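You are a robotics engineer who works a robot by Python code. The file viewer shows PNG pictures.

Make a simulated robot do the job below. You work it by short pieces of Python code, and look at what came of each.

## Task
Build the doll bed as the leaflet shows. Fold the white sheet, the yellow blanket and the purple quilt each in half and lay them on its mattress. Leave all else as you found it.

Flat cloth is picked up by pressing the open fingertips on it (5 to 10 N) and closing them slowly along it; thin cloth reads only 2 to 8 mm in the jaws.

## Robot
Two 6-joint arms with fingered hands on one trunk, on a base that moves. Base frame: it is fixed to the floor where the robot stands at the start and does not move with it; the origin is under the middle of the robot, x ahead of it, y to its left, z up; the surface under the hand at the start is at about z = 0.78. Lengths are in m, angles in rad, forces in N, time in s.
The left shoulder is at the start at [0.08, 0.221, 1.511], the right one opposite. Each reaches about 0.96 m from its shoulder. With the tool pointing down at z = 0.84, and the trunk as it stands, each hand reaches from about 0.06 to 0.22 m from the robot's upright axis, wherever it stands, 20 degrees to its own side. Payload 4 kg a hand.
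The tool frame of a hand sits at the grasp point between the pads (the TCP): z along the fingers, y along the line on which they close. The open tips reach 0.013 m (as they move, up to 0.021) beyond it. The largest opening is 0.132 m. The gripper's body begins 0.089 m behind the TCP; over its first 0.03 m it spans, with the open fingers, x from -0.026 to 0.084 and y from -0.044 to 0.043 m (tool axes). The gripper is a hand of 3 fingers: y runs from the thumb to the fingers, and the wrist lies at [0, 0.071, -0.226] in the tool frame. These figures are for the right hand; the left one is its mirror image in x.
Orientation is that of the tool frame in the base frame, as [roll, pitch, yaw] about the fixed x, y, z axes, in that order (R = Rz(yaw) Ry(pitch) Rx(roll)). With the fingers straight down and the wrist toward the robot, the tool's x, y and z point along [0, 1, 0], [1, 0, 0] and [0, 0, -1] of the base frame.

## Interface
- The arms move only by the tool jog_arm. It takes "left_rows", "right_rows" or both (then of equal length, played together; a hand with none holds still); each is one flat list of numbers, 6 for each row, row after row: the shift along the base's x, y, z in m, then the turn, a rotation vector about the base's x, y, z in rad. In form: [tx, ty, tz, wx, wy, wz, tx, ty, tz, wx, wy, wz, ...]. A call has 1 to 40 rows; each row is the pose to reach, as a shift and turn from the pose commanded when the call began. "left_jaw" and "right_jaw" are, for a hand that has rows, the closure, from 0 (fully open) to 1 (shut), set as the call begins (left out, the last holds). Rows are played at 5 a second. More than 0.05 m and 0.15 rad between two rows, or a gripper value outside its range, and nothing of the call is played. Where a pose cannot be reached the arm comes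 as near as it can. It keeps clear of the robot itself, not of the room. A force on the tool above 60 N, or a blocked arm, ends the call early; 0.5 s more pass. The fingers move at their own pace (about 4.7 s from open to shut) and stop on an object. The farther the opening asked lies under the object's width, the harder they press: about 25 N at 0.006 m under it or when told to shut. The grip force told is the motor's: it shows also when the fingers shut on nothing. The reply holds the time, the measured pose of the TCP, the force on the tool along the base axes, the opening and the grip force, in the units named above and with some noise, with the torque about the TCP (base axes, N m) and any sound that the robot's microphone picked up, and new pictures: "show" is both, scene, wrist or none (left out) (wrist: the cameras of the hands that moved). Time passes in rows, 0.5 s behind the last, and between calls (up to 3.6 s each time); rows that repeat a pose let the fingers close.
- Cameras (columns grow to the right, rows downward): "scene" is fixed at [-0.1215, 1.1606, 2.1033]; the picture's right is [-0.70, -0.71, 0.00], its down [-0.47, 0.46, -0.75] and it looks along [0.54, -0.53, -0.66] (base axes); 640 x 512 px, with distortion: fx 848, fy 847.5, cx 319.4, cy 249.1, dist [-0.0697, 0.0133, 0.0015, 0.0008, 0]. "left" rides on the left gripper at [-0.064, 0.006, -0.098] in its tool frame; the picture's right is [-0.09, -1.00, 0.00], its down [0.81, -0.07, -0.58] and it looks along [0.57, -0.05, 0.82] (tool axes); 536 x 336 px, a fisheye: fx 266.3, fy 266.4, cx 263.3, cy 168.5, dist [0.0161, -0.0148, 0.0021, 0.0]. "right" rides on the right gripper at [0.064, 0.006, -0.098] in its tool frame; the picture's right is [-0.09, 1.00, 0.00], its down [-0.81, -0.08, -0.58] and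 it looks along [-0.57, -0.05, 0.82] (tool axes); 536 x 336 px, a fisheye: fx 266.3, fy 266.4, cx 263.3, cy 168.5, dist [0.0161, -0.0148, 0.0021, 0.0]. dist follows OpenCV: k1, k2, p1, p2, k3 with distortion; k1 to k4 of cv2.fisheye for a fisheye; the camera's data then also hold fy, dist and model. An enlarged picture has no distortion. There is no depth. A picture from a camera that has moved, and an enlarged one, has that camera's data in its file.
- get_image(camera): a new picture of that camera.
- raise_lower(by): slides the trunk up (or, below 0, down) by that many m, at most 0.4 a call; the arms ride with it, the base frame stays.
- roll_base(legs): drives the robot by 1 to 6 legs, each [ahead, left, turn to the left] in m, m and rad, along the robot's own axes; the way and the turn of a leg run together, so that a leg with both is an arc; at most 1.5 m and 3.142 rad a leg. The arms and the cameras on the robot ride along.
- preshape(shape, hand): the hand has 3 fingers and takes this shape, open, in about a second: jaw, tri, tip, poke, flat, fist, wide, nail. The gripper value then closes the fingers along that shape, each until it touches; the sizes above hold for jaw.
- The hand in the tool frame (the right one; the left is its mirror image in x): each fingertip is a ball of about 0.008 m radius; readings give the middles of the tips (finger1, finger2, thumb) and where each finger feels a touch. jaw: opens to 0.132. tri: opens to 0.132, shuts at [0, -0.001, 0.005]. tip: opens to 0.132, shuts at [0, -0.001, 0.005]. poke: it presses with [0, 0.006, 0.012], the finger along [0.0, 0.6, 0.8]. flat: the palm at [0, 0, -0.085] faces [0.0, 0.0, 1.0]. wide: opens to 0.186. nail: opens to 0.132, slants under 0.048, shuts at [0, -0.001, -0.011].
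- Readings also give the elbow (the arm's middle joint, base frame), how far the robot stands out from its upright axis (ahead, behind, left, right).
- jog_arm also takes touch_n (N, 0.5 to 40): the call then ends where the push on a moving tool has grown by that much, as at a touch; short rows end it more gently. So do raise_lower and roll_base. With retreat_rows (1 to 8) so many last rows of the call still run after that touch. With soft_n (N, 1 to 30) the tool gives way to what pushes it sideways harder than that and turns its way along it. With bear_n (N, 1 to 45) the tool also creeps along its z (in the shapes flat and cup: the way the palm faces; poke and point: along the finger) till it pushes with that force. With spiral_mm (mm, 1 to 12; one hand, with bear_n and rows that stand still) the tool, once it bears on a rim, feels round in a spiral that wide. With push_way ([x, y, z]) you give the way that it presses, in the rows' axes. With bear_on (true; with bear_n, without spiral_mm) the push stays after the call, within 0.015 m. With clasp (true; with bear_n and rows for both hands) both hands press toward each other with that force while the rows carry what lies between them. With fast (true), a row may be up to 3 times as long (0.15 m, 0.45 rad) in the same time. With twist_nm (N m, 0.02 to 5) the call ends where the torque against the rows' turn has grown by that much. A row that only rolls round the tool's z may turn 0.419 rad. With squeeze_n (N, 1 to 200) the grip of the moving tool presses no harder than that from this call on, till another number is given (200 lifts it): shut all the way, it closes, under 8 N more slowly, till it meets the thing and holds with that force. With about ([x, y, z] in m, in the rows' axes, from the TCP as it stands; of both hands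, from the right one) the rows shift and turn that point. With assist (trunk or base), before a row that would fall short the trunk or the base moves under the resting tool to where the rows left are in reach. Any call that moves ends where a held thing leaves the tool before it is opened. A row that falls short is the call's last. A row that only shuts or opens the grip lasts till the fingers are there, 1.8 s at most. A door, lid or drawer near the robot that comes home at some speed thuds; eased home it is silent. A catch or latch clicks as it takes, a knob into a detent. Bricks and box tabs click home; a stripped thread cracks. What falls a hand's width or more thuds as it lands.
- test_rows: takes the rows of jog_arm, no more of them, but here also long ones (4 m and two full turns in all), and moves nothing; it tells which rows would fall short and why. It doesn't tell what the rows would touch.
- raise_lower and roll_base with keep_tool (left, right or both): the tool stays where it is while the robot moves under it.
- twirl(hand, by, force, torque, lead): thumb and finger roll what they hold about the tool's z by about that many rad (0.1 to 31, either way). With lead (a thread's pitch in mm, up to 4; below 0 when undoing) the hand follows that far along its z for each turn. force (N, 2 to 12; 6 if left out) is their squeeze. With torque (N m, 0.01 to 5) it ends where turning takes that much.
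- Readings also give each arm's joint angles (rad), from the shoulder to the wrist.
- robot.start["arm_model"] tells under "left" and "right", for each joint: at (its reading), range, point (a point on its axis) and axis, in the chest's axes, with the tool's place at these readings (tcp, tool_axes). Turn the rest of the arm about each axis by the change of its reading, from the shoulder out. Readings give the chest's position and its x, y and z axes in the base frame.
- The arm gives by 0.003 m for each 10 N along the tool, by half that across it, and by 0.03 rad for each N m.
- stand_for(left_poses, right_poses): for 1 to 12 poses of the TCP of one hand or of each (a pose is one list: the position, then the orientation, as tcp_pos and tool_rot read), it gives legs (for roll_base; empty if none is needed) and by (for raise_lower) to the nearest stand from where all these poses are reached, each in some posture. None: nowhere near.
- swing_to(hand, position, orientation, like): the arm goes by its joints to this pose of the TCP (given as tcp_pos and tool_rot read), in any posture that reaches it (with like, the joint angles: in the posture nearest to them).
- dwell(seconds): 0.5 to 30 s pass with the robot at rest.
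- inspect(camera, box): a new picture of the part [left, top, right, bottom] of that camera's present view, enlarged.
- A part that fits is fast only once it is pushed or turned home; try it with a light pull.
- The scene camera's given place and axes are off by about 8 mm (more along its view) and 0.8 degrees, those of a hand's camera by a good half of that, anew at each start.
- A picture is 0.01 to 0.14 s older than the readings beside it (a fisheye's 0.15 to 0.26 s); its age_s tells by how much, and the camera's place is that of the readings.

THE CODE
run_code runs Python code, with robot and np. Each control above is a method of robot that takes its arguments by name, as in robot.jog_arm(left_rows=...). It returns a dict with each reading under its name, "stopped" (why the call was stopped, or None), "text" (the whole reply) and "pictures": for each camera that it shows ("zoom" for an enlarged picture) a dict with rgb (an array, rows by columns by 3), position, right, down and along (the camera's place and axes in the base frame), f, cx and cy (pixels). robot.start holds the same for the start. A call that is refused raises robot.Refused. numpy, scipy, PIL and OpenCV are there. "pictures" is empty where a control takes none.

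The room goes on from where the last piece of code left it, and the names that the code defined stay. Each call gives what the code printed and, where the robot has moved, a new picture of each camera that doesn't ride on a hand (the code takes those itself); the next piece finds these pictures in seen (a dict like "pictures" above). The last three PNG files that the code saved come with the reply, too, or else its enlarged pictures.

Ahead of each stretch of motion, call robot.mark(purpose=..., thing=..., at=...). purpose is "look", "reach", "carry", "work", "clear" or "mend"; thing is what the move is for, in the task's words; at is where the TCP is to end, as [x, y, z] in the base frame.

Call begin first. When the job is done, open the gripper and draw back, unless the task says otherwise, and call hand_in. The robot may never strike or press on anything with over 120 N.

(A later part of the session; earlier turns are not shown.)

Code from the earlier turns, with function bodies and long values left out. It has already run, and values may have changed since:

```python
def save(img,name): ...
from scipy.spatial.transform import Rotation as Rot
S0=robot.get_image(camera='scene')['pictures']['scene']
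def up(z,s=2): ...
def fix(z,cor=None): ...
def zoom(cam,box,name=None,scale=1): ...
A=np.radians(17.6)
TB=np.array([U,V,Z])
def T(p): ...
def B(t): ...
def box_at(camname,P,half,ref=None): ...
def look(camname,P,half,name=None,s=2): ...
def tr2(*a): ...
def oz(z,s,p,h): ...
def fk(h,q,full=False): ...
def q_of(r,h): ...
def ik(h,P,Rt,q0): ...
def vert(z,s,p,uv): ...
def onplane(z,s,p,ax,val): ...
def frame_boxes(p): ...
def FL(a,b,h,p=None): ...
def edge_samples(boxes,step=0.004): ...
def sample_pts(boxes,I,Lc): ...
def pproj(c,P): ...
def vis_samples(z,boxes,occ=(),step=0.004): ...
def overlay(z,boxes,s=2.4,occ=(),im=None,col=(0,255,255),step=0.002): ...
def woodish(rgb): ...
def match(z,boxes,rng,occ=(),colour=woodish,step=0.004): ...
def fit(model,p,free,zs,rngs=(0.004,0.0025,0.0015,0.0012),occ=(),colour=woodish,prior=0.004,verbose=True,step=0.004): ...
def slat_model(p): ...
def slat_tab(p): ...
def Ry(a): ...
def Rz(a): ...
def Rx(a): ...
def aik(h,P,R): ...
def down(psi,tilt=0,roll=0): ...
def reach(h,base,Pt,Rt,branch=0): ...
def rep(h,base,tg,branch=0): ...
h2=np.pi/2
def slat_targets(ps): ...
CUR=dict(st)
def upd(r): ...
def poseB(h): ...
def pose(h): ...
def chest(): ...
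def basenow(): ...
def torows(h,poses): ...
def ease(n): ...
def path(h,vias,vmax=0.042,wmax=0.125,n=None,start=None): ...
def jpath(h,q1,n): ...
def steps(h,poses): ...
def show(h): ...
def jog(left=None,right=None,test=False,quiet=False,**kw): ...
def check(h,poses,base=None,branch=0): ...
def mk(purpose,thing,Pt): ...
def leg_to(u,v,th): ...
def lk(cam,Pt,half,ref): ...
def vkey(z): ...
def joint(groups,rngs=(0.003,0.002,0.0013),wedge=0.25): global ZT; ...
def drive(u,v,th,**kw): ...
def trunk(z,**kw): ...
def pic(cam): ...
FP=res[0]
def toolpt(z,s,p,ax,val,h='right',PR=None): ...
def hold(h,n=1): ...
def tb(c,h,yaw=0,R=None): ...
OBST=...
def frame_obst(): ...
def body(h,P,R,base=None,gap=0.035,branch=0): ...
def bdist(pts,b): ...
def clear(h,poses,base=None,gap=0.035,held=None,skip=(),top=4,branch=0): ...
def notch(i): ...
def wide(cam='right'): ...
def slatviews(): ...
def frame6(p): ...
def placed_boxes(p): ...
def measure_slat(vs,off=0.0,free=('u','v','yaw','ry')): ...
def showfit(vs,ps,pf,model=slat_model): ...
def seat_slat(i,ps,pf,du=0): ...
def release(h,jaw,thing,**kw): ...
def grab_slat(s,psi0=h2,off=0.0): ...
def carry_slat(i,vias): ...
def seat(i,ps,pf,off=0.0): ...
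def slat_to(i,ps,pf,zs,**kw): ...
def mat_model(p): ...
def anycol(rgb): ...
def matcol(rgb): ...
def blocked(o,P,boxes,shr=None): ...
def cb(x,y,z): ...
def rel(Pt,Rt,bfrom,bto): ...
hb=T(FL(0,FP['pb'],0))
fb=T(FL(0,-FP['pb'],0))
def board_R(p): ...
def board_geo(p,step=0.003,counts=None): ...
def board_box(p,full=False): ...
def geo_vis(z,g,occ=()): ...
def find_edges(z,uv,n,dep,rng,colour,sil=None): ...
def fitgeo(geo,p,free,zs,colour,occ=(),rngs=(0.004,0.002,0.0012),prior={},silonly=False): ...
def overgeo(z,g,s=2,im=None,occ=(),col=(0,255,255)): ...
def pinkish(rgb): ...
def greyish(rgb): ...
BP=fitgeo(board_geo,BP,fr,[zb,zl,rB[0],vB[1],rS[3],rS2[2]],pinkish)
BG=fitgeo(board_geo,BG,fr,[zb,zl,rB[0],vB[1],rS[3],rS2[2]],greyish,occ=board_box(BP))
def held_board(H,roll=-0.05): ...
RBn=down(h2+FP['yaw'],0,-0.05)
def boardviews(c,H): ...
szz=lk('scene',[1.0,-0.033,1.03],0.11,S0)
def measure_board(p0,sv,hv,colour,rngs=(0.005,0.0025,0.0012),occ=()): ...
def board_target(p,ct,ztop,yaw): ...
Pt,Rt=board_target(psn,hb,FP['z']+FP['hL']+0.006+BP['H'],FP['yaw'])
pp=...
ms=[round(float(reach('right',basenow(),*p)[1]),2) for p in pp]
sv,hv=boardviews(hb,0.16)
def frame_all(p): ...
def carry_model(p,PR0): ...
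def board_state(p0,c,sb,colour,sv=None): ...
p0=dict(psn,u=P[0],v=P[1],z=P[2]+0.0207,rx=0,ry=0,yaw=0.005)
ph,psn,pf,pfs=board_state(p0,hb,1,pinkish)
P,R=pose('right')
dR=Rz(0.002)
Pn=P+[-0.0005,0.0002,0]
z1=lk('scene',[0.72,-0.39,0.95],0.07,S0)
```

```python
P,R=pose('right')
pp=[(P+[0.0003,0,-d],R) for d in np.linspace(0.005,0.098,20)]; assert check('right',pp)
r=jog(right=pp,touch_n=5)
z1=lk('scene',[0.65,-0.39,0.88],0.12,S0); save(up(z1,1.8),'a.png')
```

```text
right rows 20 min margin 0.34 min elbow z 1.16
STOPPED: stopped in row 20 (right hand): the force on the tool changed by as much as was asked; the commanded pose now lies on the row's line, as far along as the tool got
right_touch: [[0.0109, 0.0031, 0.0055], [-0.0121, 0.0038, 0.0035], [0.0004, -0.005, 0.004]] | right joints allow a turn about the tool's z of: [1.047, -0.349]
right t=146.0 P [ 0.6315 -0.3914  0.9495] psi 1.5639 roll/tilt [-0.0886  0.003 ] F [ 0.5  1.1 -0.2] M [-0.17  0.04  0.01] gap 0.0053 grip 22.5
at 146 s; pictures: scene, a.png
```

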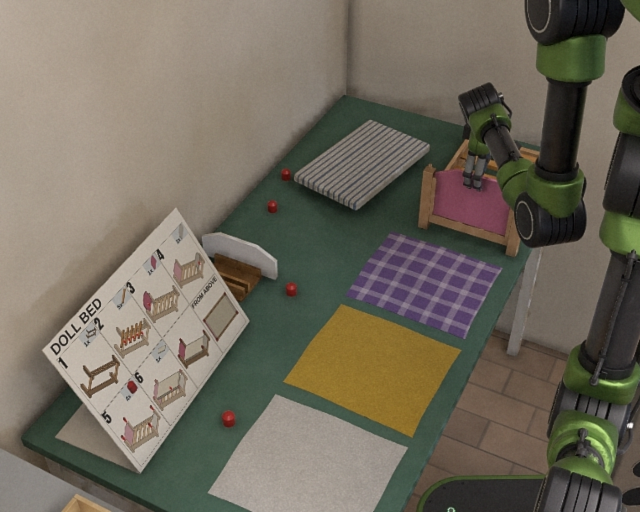

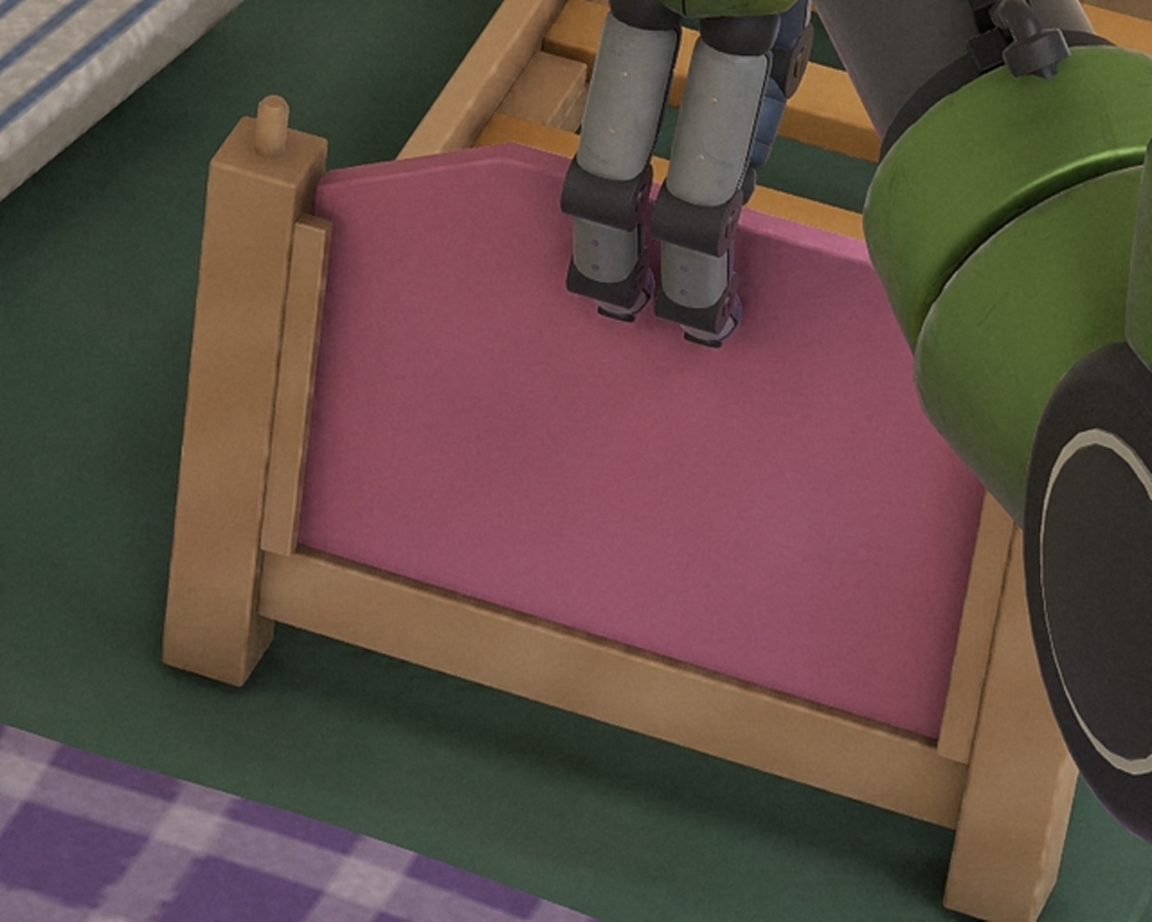

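```python
release('right',0.815,'pink headboard')
OBST['head']=tb(T(FL(0,FP['pb'],0.118)),[0.097,0.005,0.07],FP['yaw'])
RB=down(h2+0.003,0,-0.085); P0,_=pose('right')
pp=path('right',[(P0+[0,0,0.05],None),([0.68,-0.33,1.025],RB),([0.90,-0.14,1.025],RB),([1.057,-0.0555,1.028],RB)])
assert check('right',pp); clear('right',pp,gap=0.023)
b=basenow(); clear('right',[([1.057,-0.0555,0.848],RB)],b[:3]+(1.35,),gap=0.023,skip=('grey',))
mk('reach','grey footboard',[1.057,-0.0555,0.848])
r=jog(right=pp)
trunk(1.385); show('right')
vB=[wide(),zoom('right',[150,0,386,240])]
p1=fitgeo(board_geo,BG,['u','v','yaw'],vB,greyish,silonly=True)
save(overgeo(vB[0],board_geo(p1)),'a.png')
```

```text
left_mean force: [-0.8, -0.45, -6.02] | right_mean force: [-0.09, 0.75, 0.43] | right joints allow a turn about the tool's z of: [1.047, -0.349]
right t=147.1 P [ 0.632  -0.3907  0.9495] psi 1.5640 roll/tilt [-0.0876  0.002 ] F [0.1 0.8 0.8] M [-0.12  0.02  0.01] gap 0.0245 grip 0.1
right rows 17 min margin 0.11 min elbow z 1.15
  clear: [('head', 'finger', 0.005, 0), ('postFL', 'finger', 0.061, 4), ('postNL', 'cam', 0.069, 0), ('head', 'cam', 0.072, 0)]
  clear: [('leaflet', 'wrist', 0.042, 0), ('leaflet', 'fore', 0.051, 0), ('leaflet', 'palm', 0.055, 0), ('wall', 'wrist', 0.074, 0)]
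right joints allow a turn about the tool's z of: [0.873, -1.571]
right t=151.1 P [ 1.0567 -0.056   1.0272] psi 1.5730 roll/tilt [-0.0836  0.003 ] F [-0.7 -0.1  0.3] M [ 0.   -0.12  0.01] gap 0.0248 grip 0.1
stopped None base [0.2735 0.0287 0.4879 1.3848]
right t=153.3 P [ 1.0571 -0.0555  0.883 ] psi 1.5740 roll/tilt [-0.0836  0.002 ] F [-0.  -0.1  0.7] M [0.   0.01 0.02] gap 0.0248 grip 0.2
n [138, 122] med 0.71 {'u': 1.0565, 'v': -0.0549, 'yaw': 0.007}
at 153 s; pictures: scene, a.png
```

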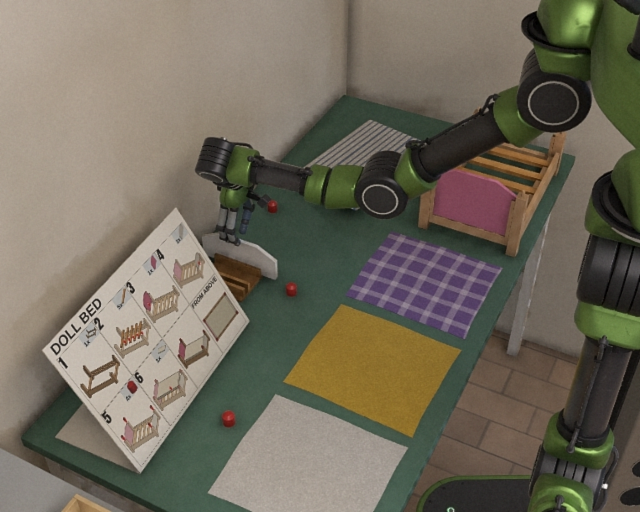

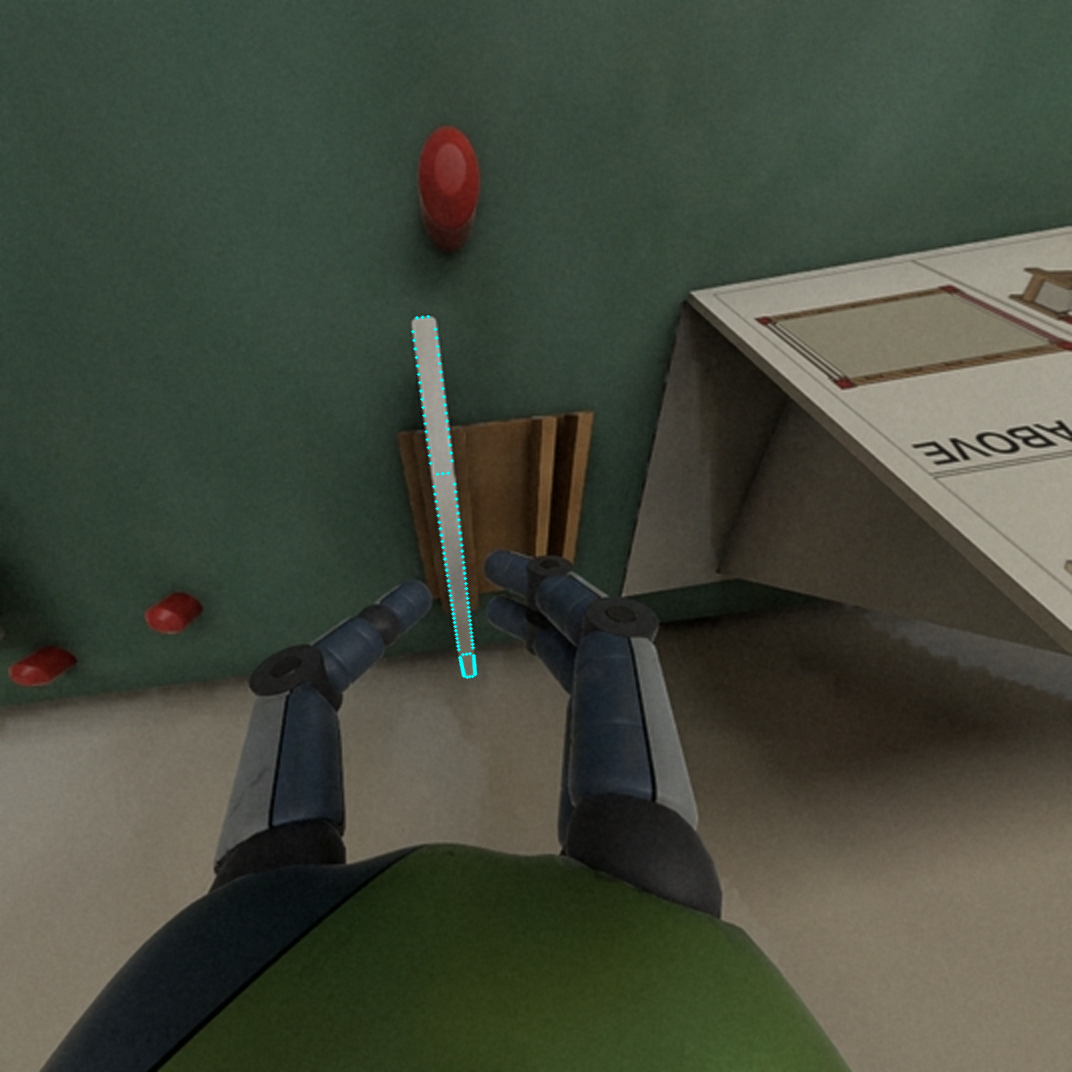

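```python
trunk(1.35)
r=jog(right=hold('right',1),right_jaw=1.0,squeeze_n=22)
assert 0.003<CUR['right_finger_gap']<0.009
GBg=0.867-pose('right')[0][2]
mk('carry','grey footboard',[fb[0],fb[1],0.89])
trunk(1.47); show('right'); del OBST['grey']
P,R=pose('right'); szz=lk('scene',[P[0],P[1],P[2]-0.03],0.11,S0)
hv=[wide(),zoom('right',[100,0,436,120]),zoom('right',[170,130,360,290])]
pg0=dict(BG,u=P[0],v=P[1],z=P[2]+GBg,yaw=0.012,rx=0,ry=0)
ph,psn=measure_board(pg0,[szz],hv,greyish)
save(overgeo(szz,board_geo(psn)),'a.png'); save(overgeo(hv[1],board_geo(ph)),'b.png')
```

```text
stopped None base [0.2731 0.0284 0.4879 1.3501]
left_mean force: [-1.17, -1.22, -5.86] | right_mean force: [-0.12, 0.06, 0.26] | right_touch: [[0.0117, 0.0048, 0.0047], [-0.0118, 0.0055, 0.0041], [0.0001, -0.0041, 0.0039]] | right joints allow a turn about the tool's z of: [0.873, -1.571]
right t=156.9 P [ 1.0567 -0.0554  0.848 ] psi 1.5730 roll/tilt [-0.0836  0.002 ] F [-0.  -0.1  0.2] M [ 0.04 -0.    0.  ] gap 0.0053 grip 21.9
stopped None base [0.2733 0.0283 0.4879 1.4698]
right t=158.9 P [ 1.0565 -0.0555  0.967 ] psi 1.5740 roll/tilt [-0.0836  0.002 ] F [-0.3  0.5 -1.1] M [-0.08 -0.04  0.  ] gap 0.0053 grip 22.4
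n [123, 92, 90] med 1.02 {'v': -0.0542, 'yaw': 0.0131}
n [149] med 0.12 {'u': 1.0573, 'z': 0.9883, 'rx': -0.0285, 'ry': 0.0025}
n [124, 93, 93] med 0.71 {'u': 1.0568, 'v': -0.0539, 'yaw': 0.0165}
at 159 s; pictures: scene, a.png, b.png
```

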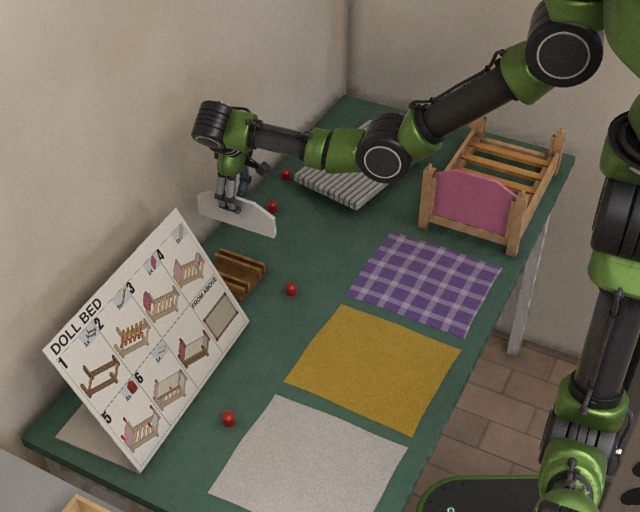

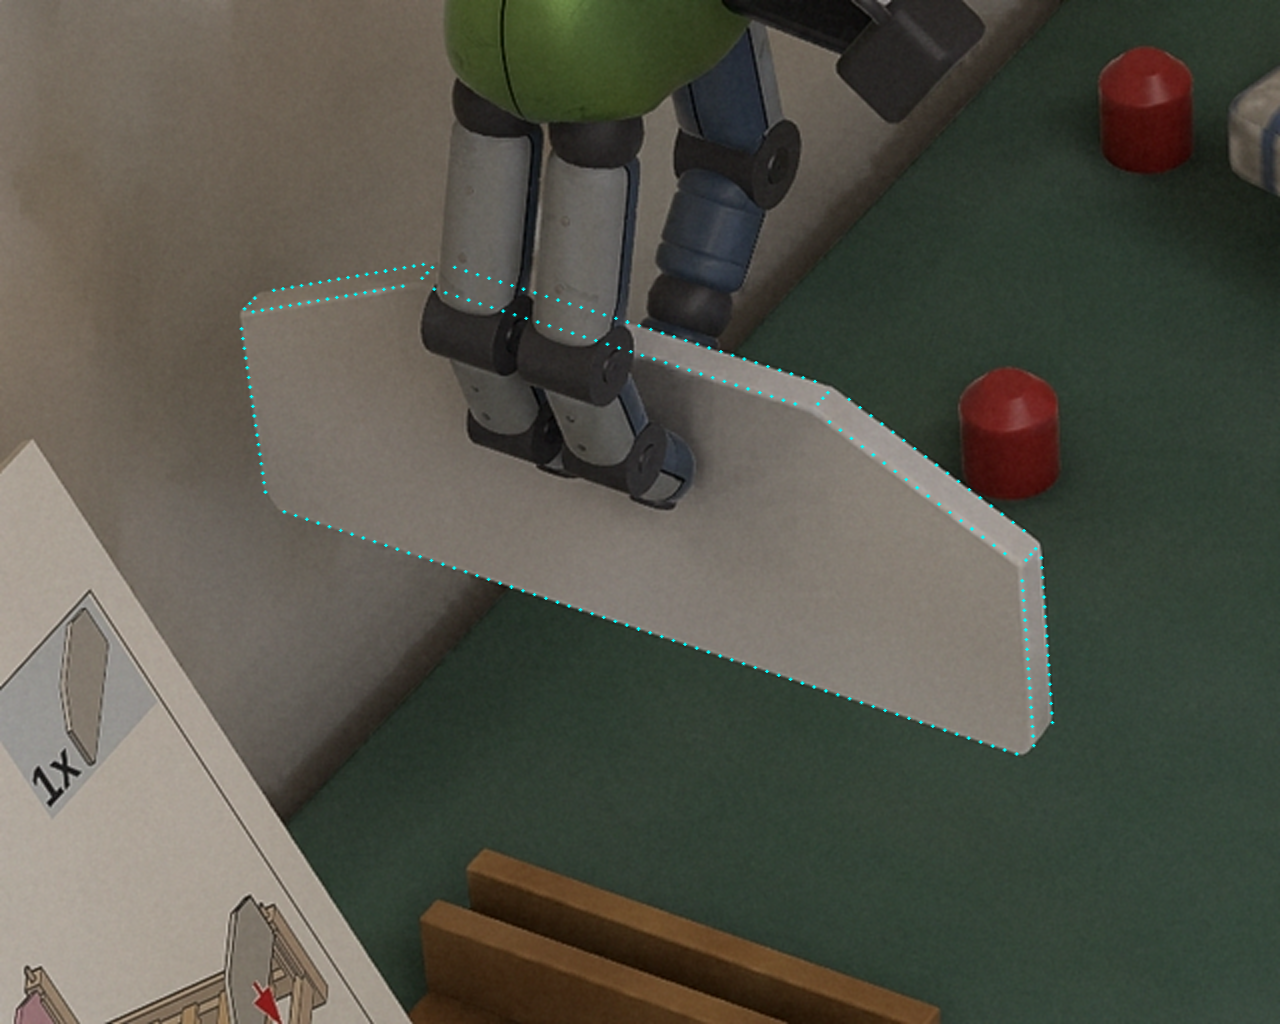

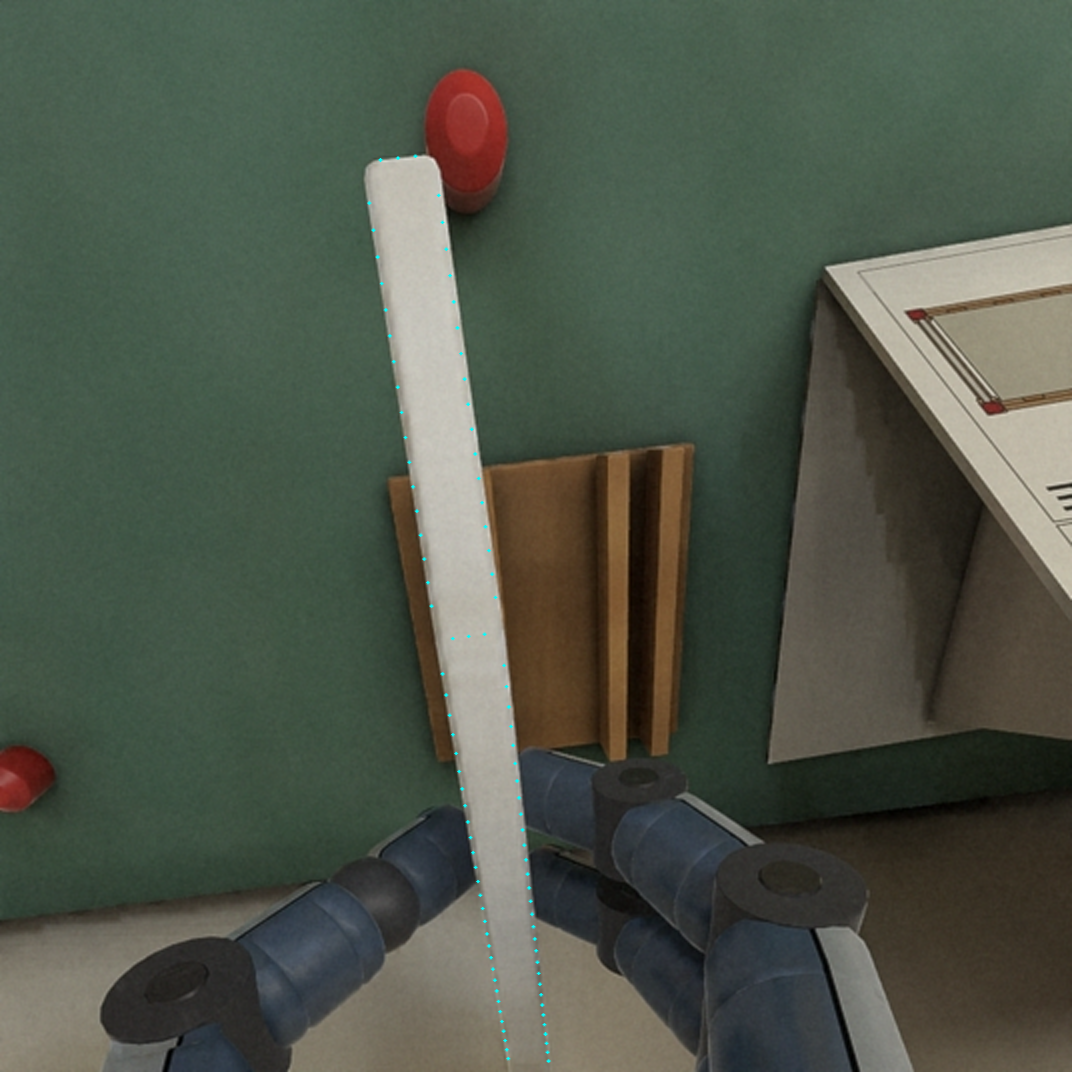

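```python
BG['th']=psn['th']=ph['th']=0.0098
pm=dict(psn,u=ph['u'],v=ph['v'],yaw=ph['yaw'])
Pt,Rt=board_target(pm,fb,FP['z']+FP['hR']+0.005+BG['H'],FP['yaw']); print(Pt)
GB=GBg
pp=path('right',[([0.95,-0.25,0.985],Rt),([0.885,-0.43,0.99],Rt),([0.76,-0.60,0.995],Rt),(Pt+[0.004,0.05,0.025],Rt),(Pt+[0,0.006,0.018],Rt),(Pt,Rt)],vmax=0.038)
ms=[round(float(reach('right',basenow(),*p)[1]),2) for p in pp]; print(ms); clear('right',pp,gap=0.008,held=held_board(0.08),top=6)
print(reach('right',basenow(),Pt-[0,0,0.085],Rt)); clear('right',[(Pt-[0,0,0.08],Rt)],gap=0.024)
```

```text
[ 0.6348 -0.7522  0.9675]
[0.26, 0.23, 0.21, 0.2, 0.2, 0.21, 0.23, 0.25, 0.29, 0.32, 0.36, 0.4, 0.43, 0.46, 0.49, 0.52, 0.5, 0.44, 0.37, 0.3, 0.23, 0.17, 0.14, 0.12, 0.12]
  clear: [('postNR', 'held', -0.0, 24), ('postFR', 'held', 0.0, 23), ('postFL', 'held', 0.038, 11), ('wall', 'held', 0.039, 0), ('railN', 'held', 0.055, 24), ('railF', 'held', 0.055, 24)]
(array([ 1.7451,  0.7276,  0.6504, -0.2399, -0.8262, -2.7088]), np.float64(0.12236070507985386), array([ 0.5336, -0.3945,  1.2161]), array([ 0.635 , -0.7073,  1.1147]))
  clear: [('postNR', 'cam', 0.044, 0), ('sidewall', 'finger', 0.057, 0), ('sidewall', 'palm', 0.066, 0), ('postNR', 'finger', 0.076, 0)]
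at 159 s; pictures: none, as the robot has not moved
```

```python
PR0=pose('right')
r=jog(right=pp)
p0=carry_model(pm,PR0)
def board_state(p0,c,sb,colour):
    H=p0['H']
    sv=[lk('scene',[c[0],c[1],p0['z']-H*0.7],0.12,S0),lk('scene',[c[0]+0.1,c[1],0.88],0.07,S0)]
    hv=[wide(),zoom('right',[100,0,436,120]),zoom('right',[170,130,360,290])]
    occ=[b for b in frame_boxes(FP)]
    ph,psn=measure_board(p0,sv,hv,colour,occ=occ)
    pf=fit(frame_all,FP,['u','v','z','yaw'],hv,occ=board_box(ph),rngs=(0.0025,0.0012))
    out=[]
    for sa in (-1,1):
        q=B([ph['u'],ph['v'],ph['z']])+board_R(ph)@[sa*0.097,0,-H]; out.append((q-FL(sa*0.097,sb*FP['pb'],0,pf))@Rz(A+pf['yaw']))
    print('bottom near',out[0],'far',out[1],'rx %.4f ry %.4f'%(ph['rx'],ph['ry']))
    save(overgeo(sv[0],board_geo(psn),im=overlay(sv[0],frame_all(FP),2,occ=board_box(psn)),col=(255,255,0)),'a.png')
    save(overgeo(hv[1],board_geo(ph),im=overlay(hv[1],frame_all(pf),2,occ=board_box(ph)),col=(255,255,0)),'b.png')
    return ph,psn,pf
ph,psn,pf=board_state(p0,fb,-1,greyish)
```

```text
right_touch: [[0.0106, 0.0055, 0.0044], [-0.0119, 0.0053, 0.004], [-0.0003, -0.0039, 0.0042]] | right joints allow a turn about the tool's z of: [1.047, -0.175]
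right t=165.0 P [ 0.6351 -0.7529  0.9684] psi 1.5657 roll/tilt [-0.1156 -0.004 ] F [-0.4  0.3  0.3] M [-0.03 -0.06  0.02] gap 0.0049 grip 21.6
n [138, 93, 91] med 0.19 {'v': -0.7522, 'yaw': 0.0052}
n [105, 41] med 0.23 {'u': 0.6346, 'z': 0.9895, 'rx': -0.0183, 'ry': -0.0018}
n [138, 94, 90] med 0.3 {'u': 0.6353, 'v': -0.7521, 'yaw': 0.0048}
n [1509, 773, 61] med 0.54 {'u': 0.6337, 'v': -0.5696, 'z': 0.7812, 'yaw': 0.0076}
bottom near [ 0.0004 -0.0036  0.1281] far [ 0.0004 -0.0041  0.1285] rx -0.0183 ry -0.0018
at 165 s; pictures: scene, a.png, b.png
```

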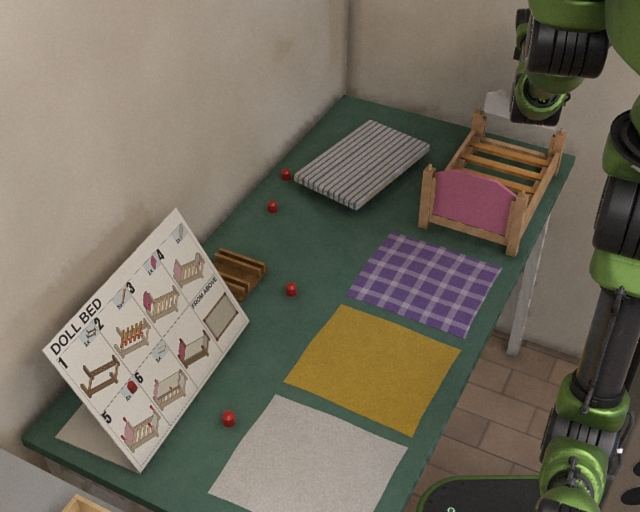

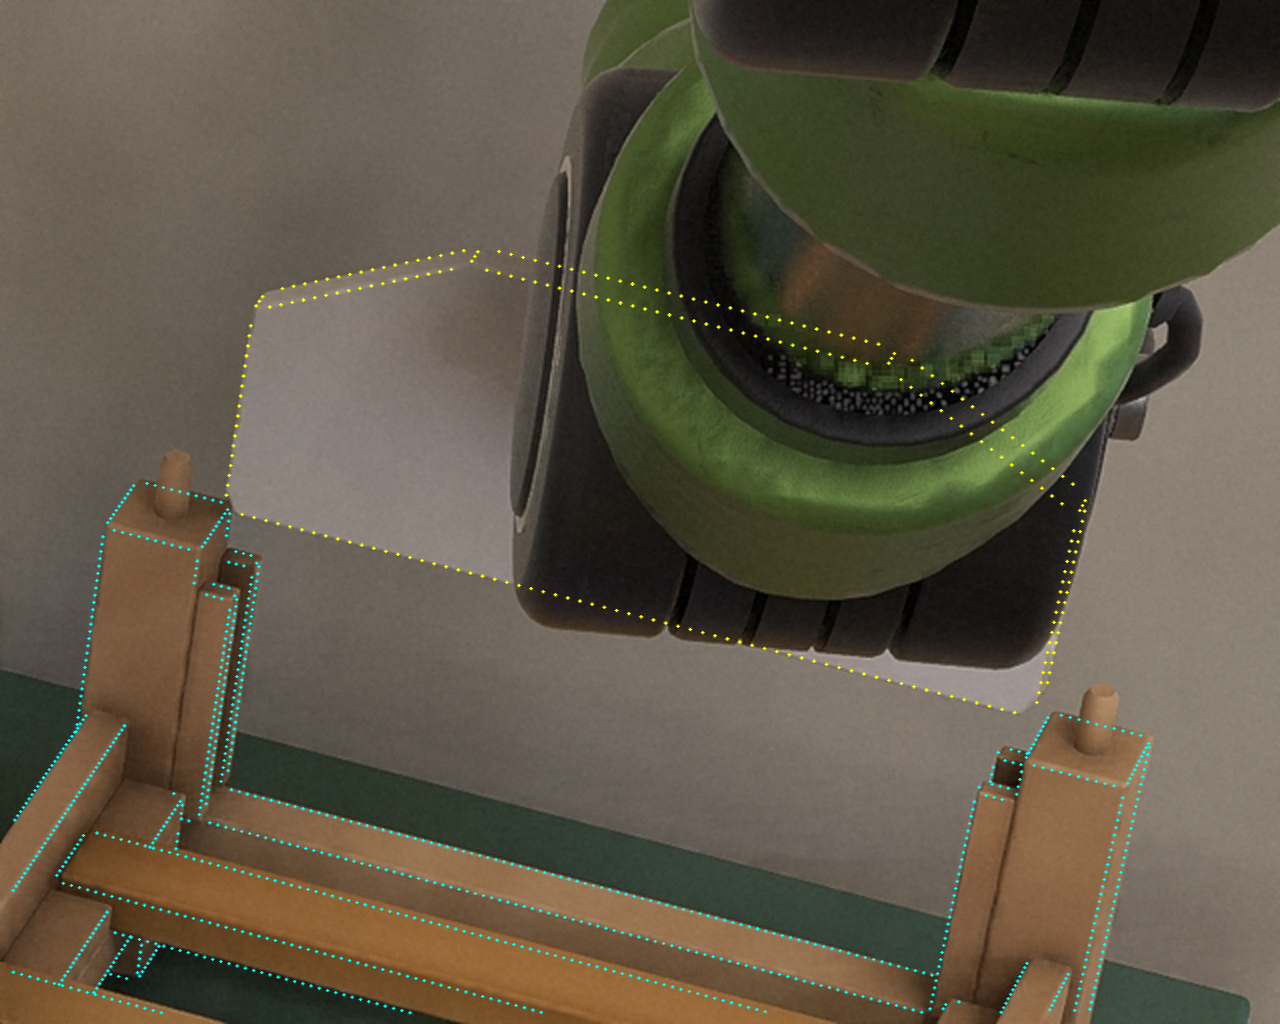

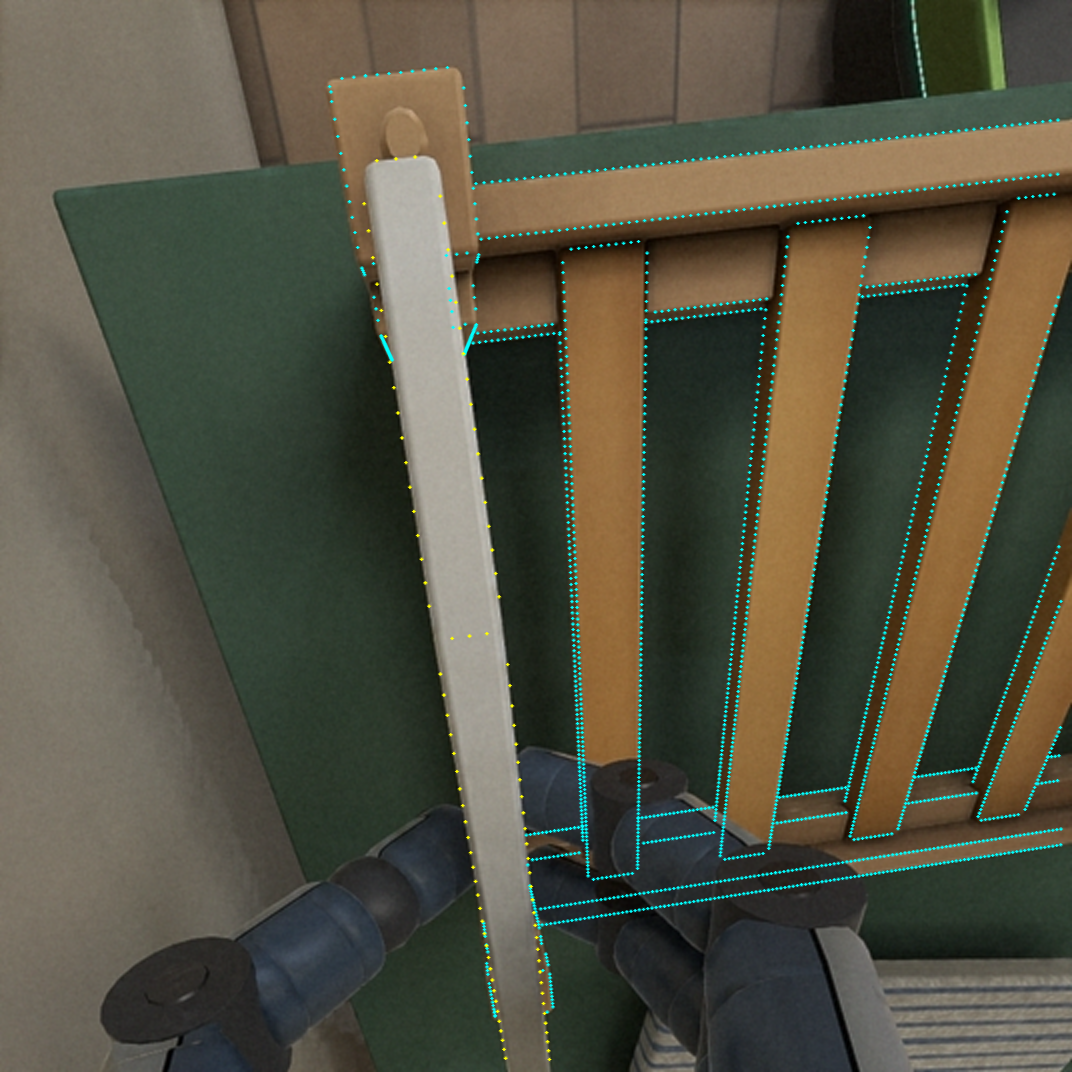

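```python
P,R=pose('right'); dR=Rz(0.0028); Pn=P+[-0.0004,0.0029,0]
r=jog(right=[(Pn+[0,0,-d],dR@R) for d in (0.0005,0.003,0.007,0.011,0.015,0.019,0.024,0.029)],touch_n=3)
hz=zoom('right',[100,0,436,120]); z1=lk('scene',[0.635,-0.75,0.89],0.12,S0); save(up(z1,1.6),'a.png'); save(up(hz,1.6),'b.png')
```

```text
STOPPED: stopped in row 8 (right hand): the force on the tool changed by as much as was asked; the commanded pose now lies on the row's line, as far along as the tool got
right_touch: [[0.0112, 0.0045, 0.003], [-0.0126, 0.0038, 0.0041], [-0.0004, -0.0054, 0.0047]] | right joints allow a turn about the tool's z of: [1.047, -0.175]
right t=167.1 P [ 0.6349 -0.7501  0.9513] psi 1.5654 roll/tilt [-0.1156 -0.002 ] F [-0.7 -0.1  1.2] M [ 0.   -0.09  0.02] gap 0.0059 grip 21.8
at 167 s; pictures: scene, a.png, b.png
```

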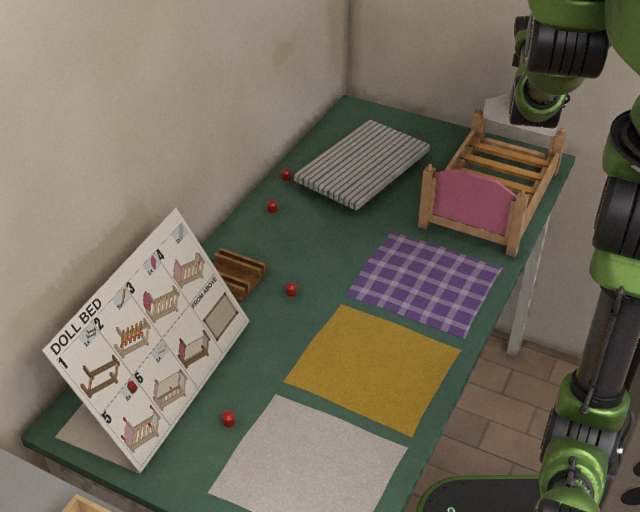

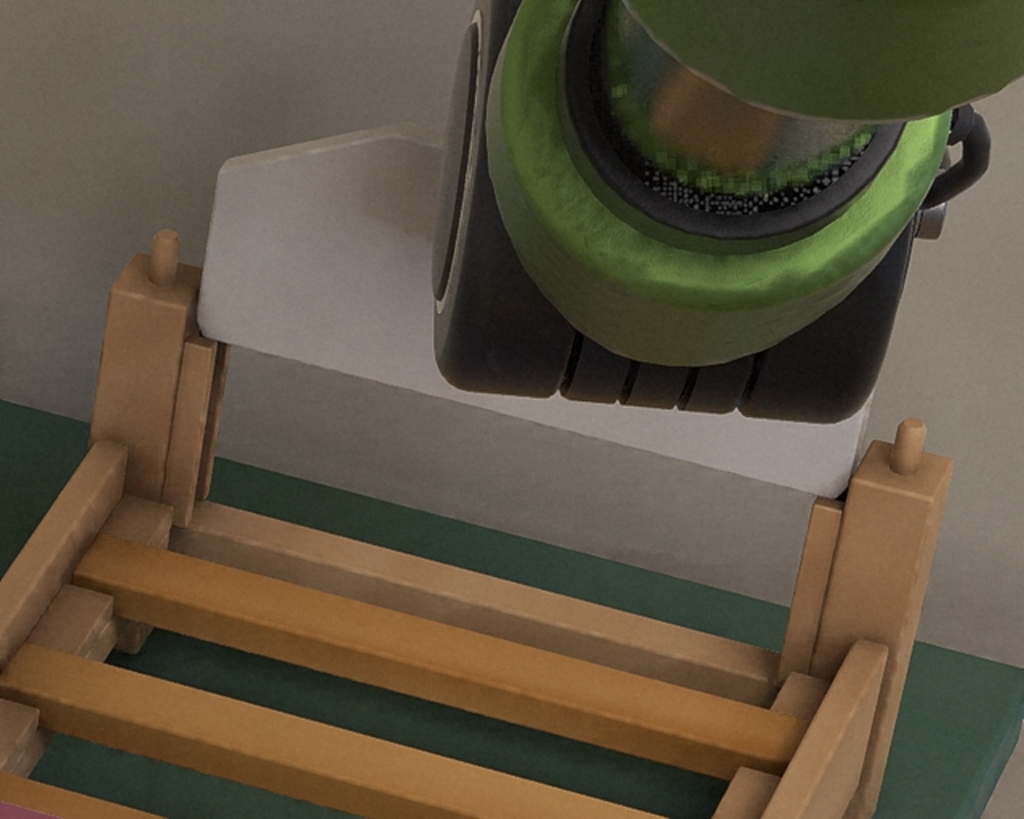

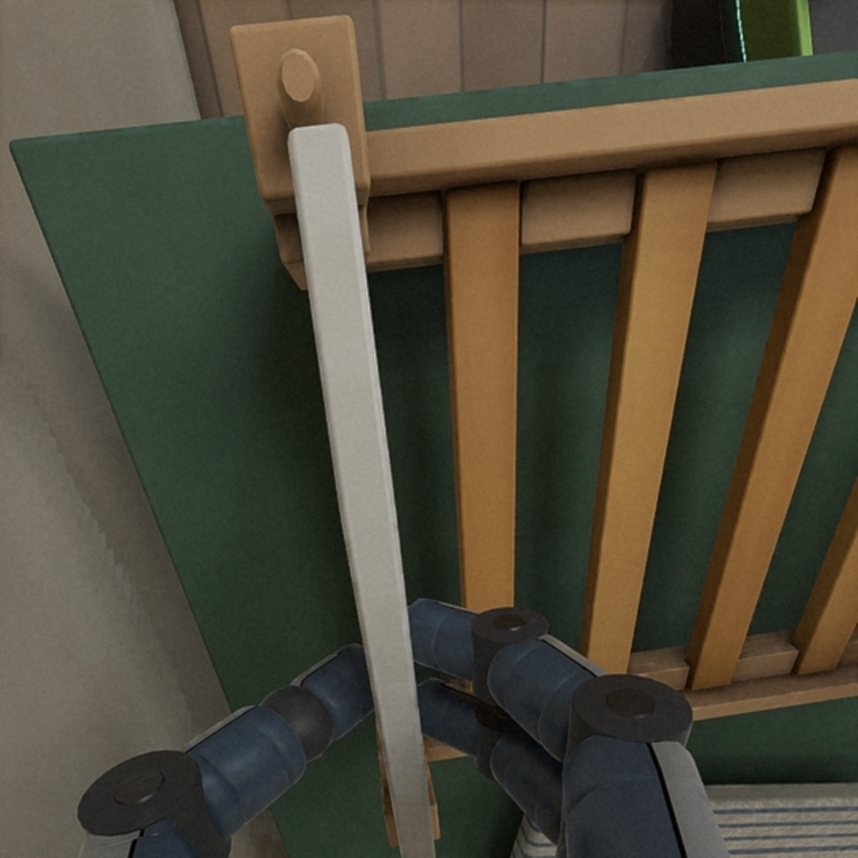

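```python
c1=lk('scene',[0.735,-0.75,0.893],0.03,S0); c2=lk('scene',[0.535,-0.75,0.893],0.03,S0)
save(up(c1,1.7),'a.png'); save(up(c2,1.7),'b.png')
P,R=pose('right'); p0=dict(ph,u=P[0]+0.0002,v=P[1]+0.0008,z=P[2]+0.0213)
ph,psn,pf=board_state(p0,fb,-1,greyish)
save(up(c1,1.7),'a.png'); save(up(c2,1.7),'c.png')
```

```text
n [138, 94, 82] med 0.45 {'v': -0.7504, 'yaw': 0.0038}
n [117, 67] med 0.21 {'u': 0.6346, 'z': 0.9722, 'rx': 0.0033, 'ry': 0.0011}
n [138, 96, 90] med 0.37 {'u': 0.6352, 'v': -0.7504, 'yaw': 0.0048}
n [1474, 734, 78] med 0.59 {'u': 0.6343, 'v': -0.5707, 'z': 0.7817, 'yaw': 0.008}
bottom near [-0.0006  0.001   0.1107] far [-0.0006  0.0004  0.1105] rx 0.0033 ry 0.0011
at 167 s; pictures: b.png, a.png, c.png
```

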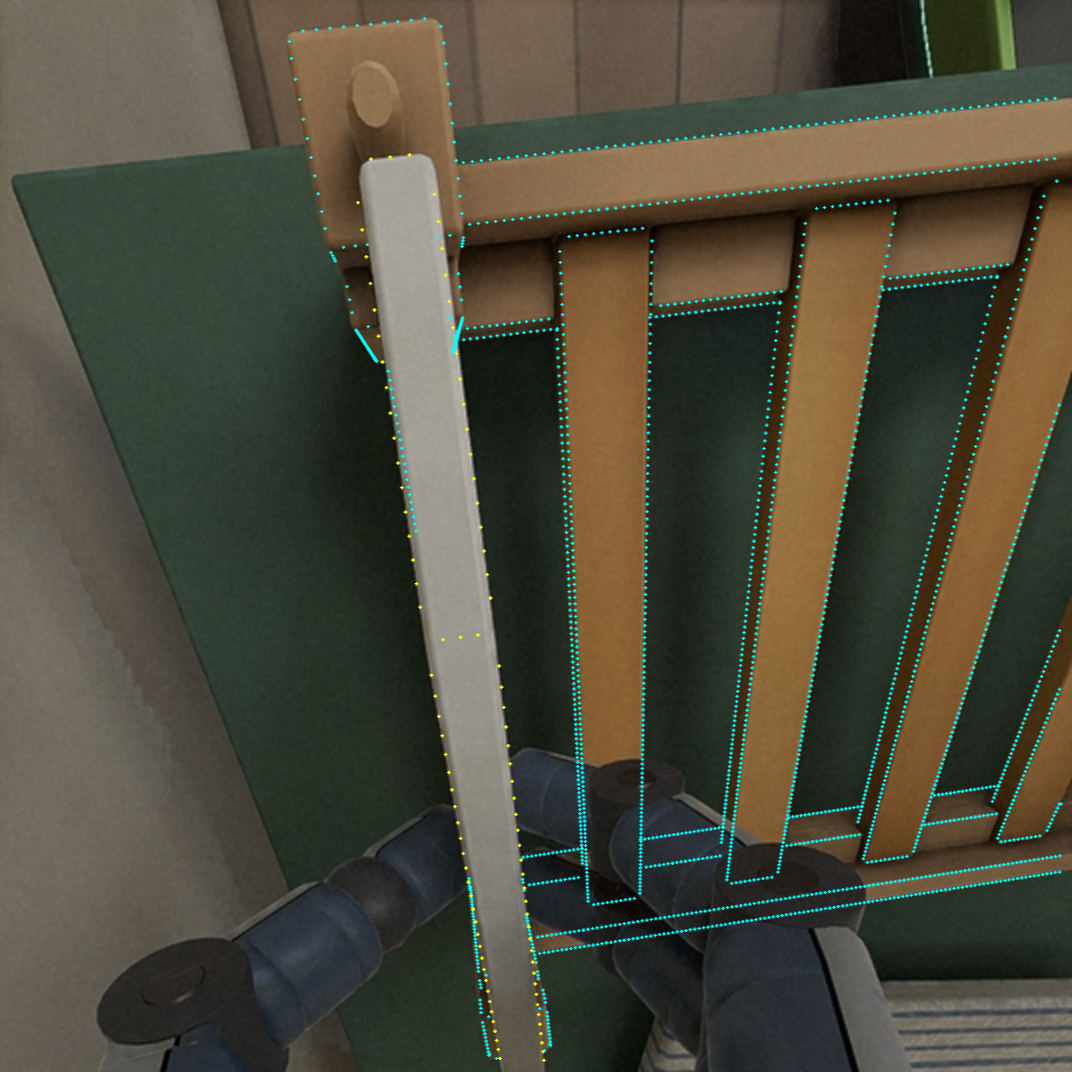

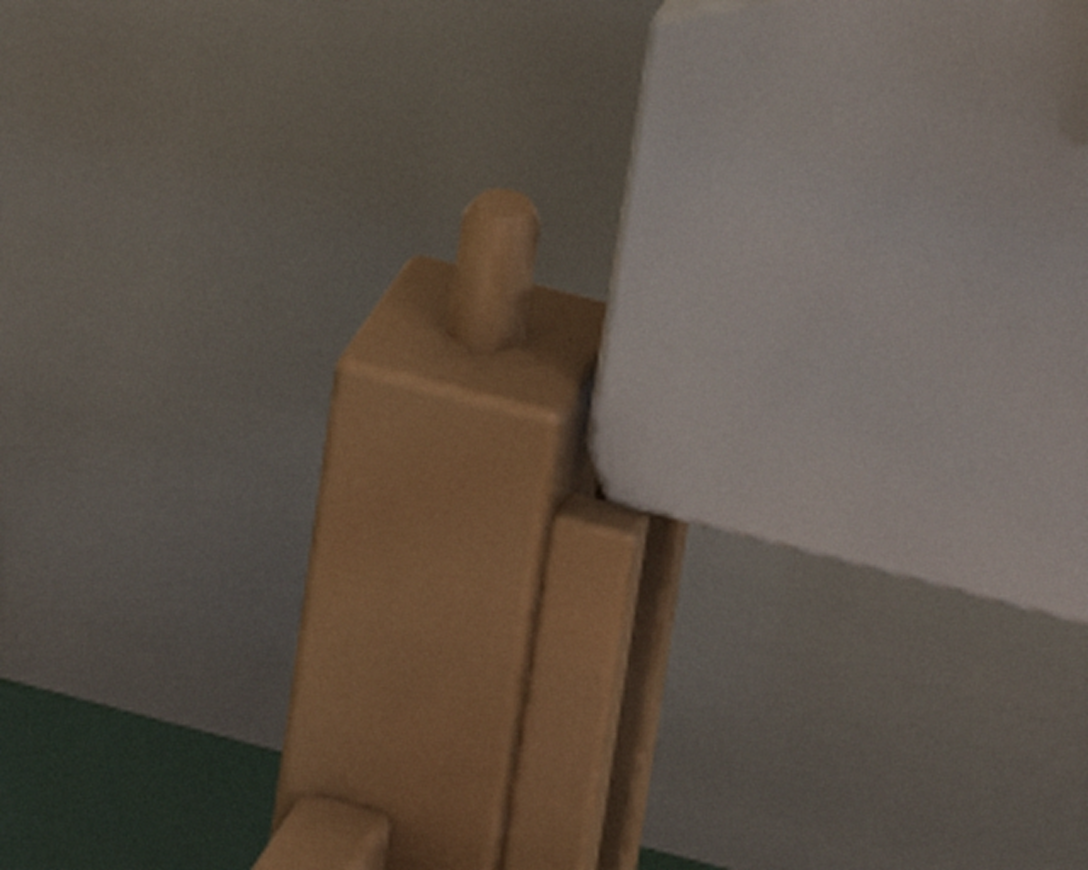

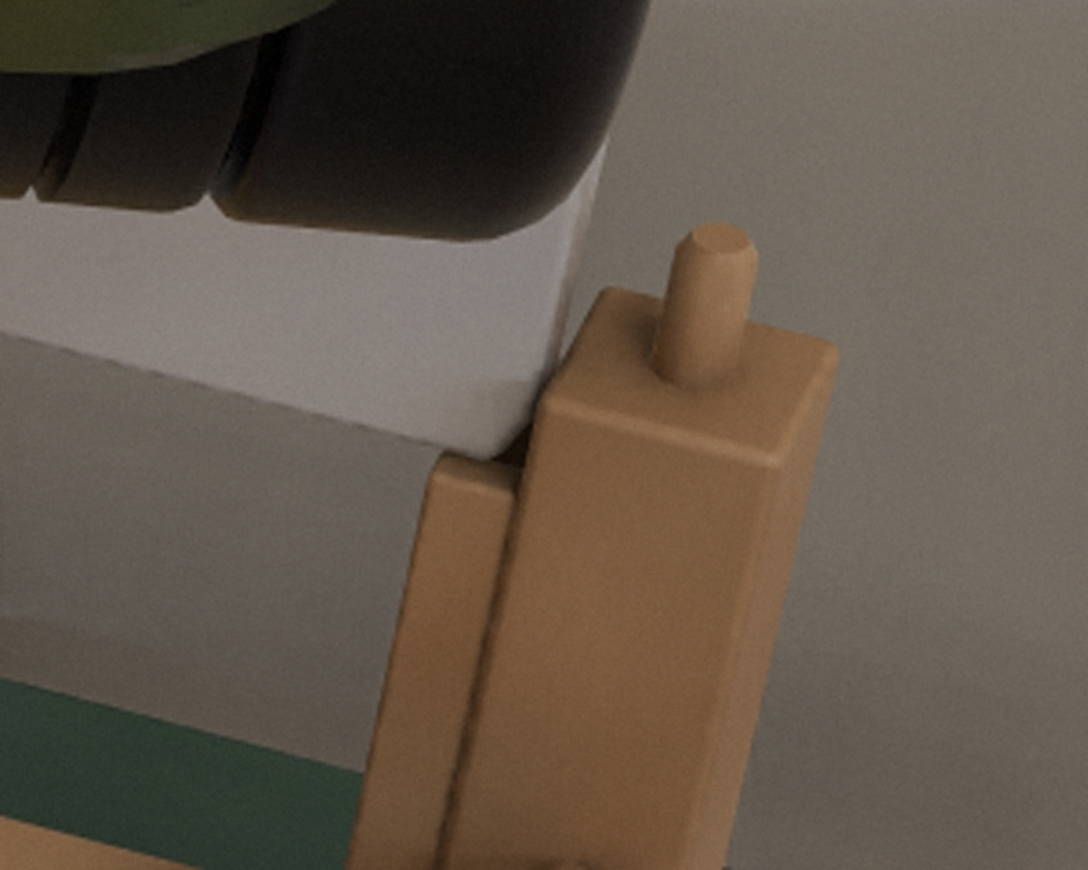

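```python
P,R=pose('right'); dR=Rz(0.002); Pn=P+[0.0003,-0.0008,0]
r=jog(right=[(Pn+[0,0,-d],dR@R) for d in (-0.001,-0.0008,0.002,0.005,0.008,0.012,0.016)],touch_n=3)
z1=lk('scene',[0.635,-0.75,0.89],0.12,S0); save(up(z1,1.6),'a.png')
```

```text
STOPPED: stopped in row 5 (right hand): the force on the tool changed by as much as was asked; the commanded pose now lies on the row's line, as far along as the tool got
right_touch: [[0.0107, 0.0044, 0.0043], [-0.0122, 0.0039, 0.0041], [-0.0002, -0.0048, 0.0037]] | right joints allow a turn about the tool's z of: [1.047, -0.175]
right t=168.6 P [ 0.6352 -0.7507  0.9512] psi 1.5654 roll/tilt [-0.1136 -0.002 ] F [-0.4  0.2  1.7] M [-0.05 -0.05  0.02] gap 0.0059 grip 21.8
at 169 s; pictures: scene, a.png
```

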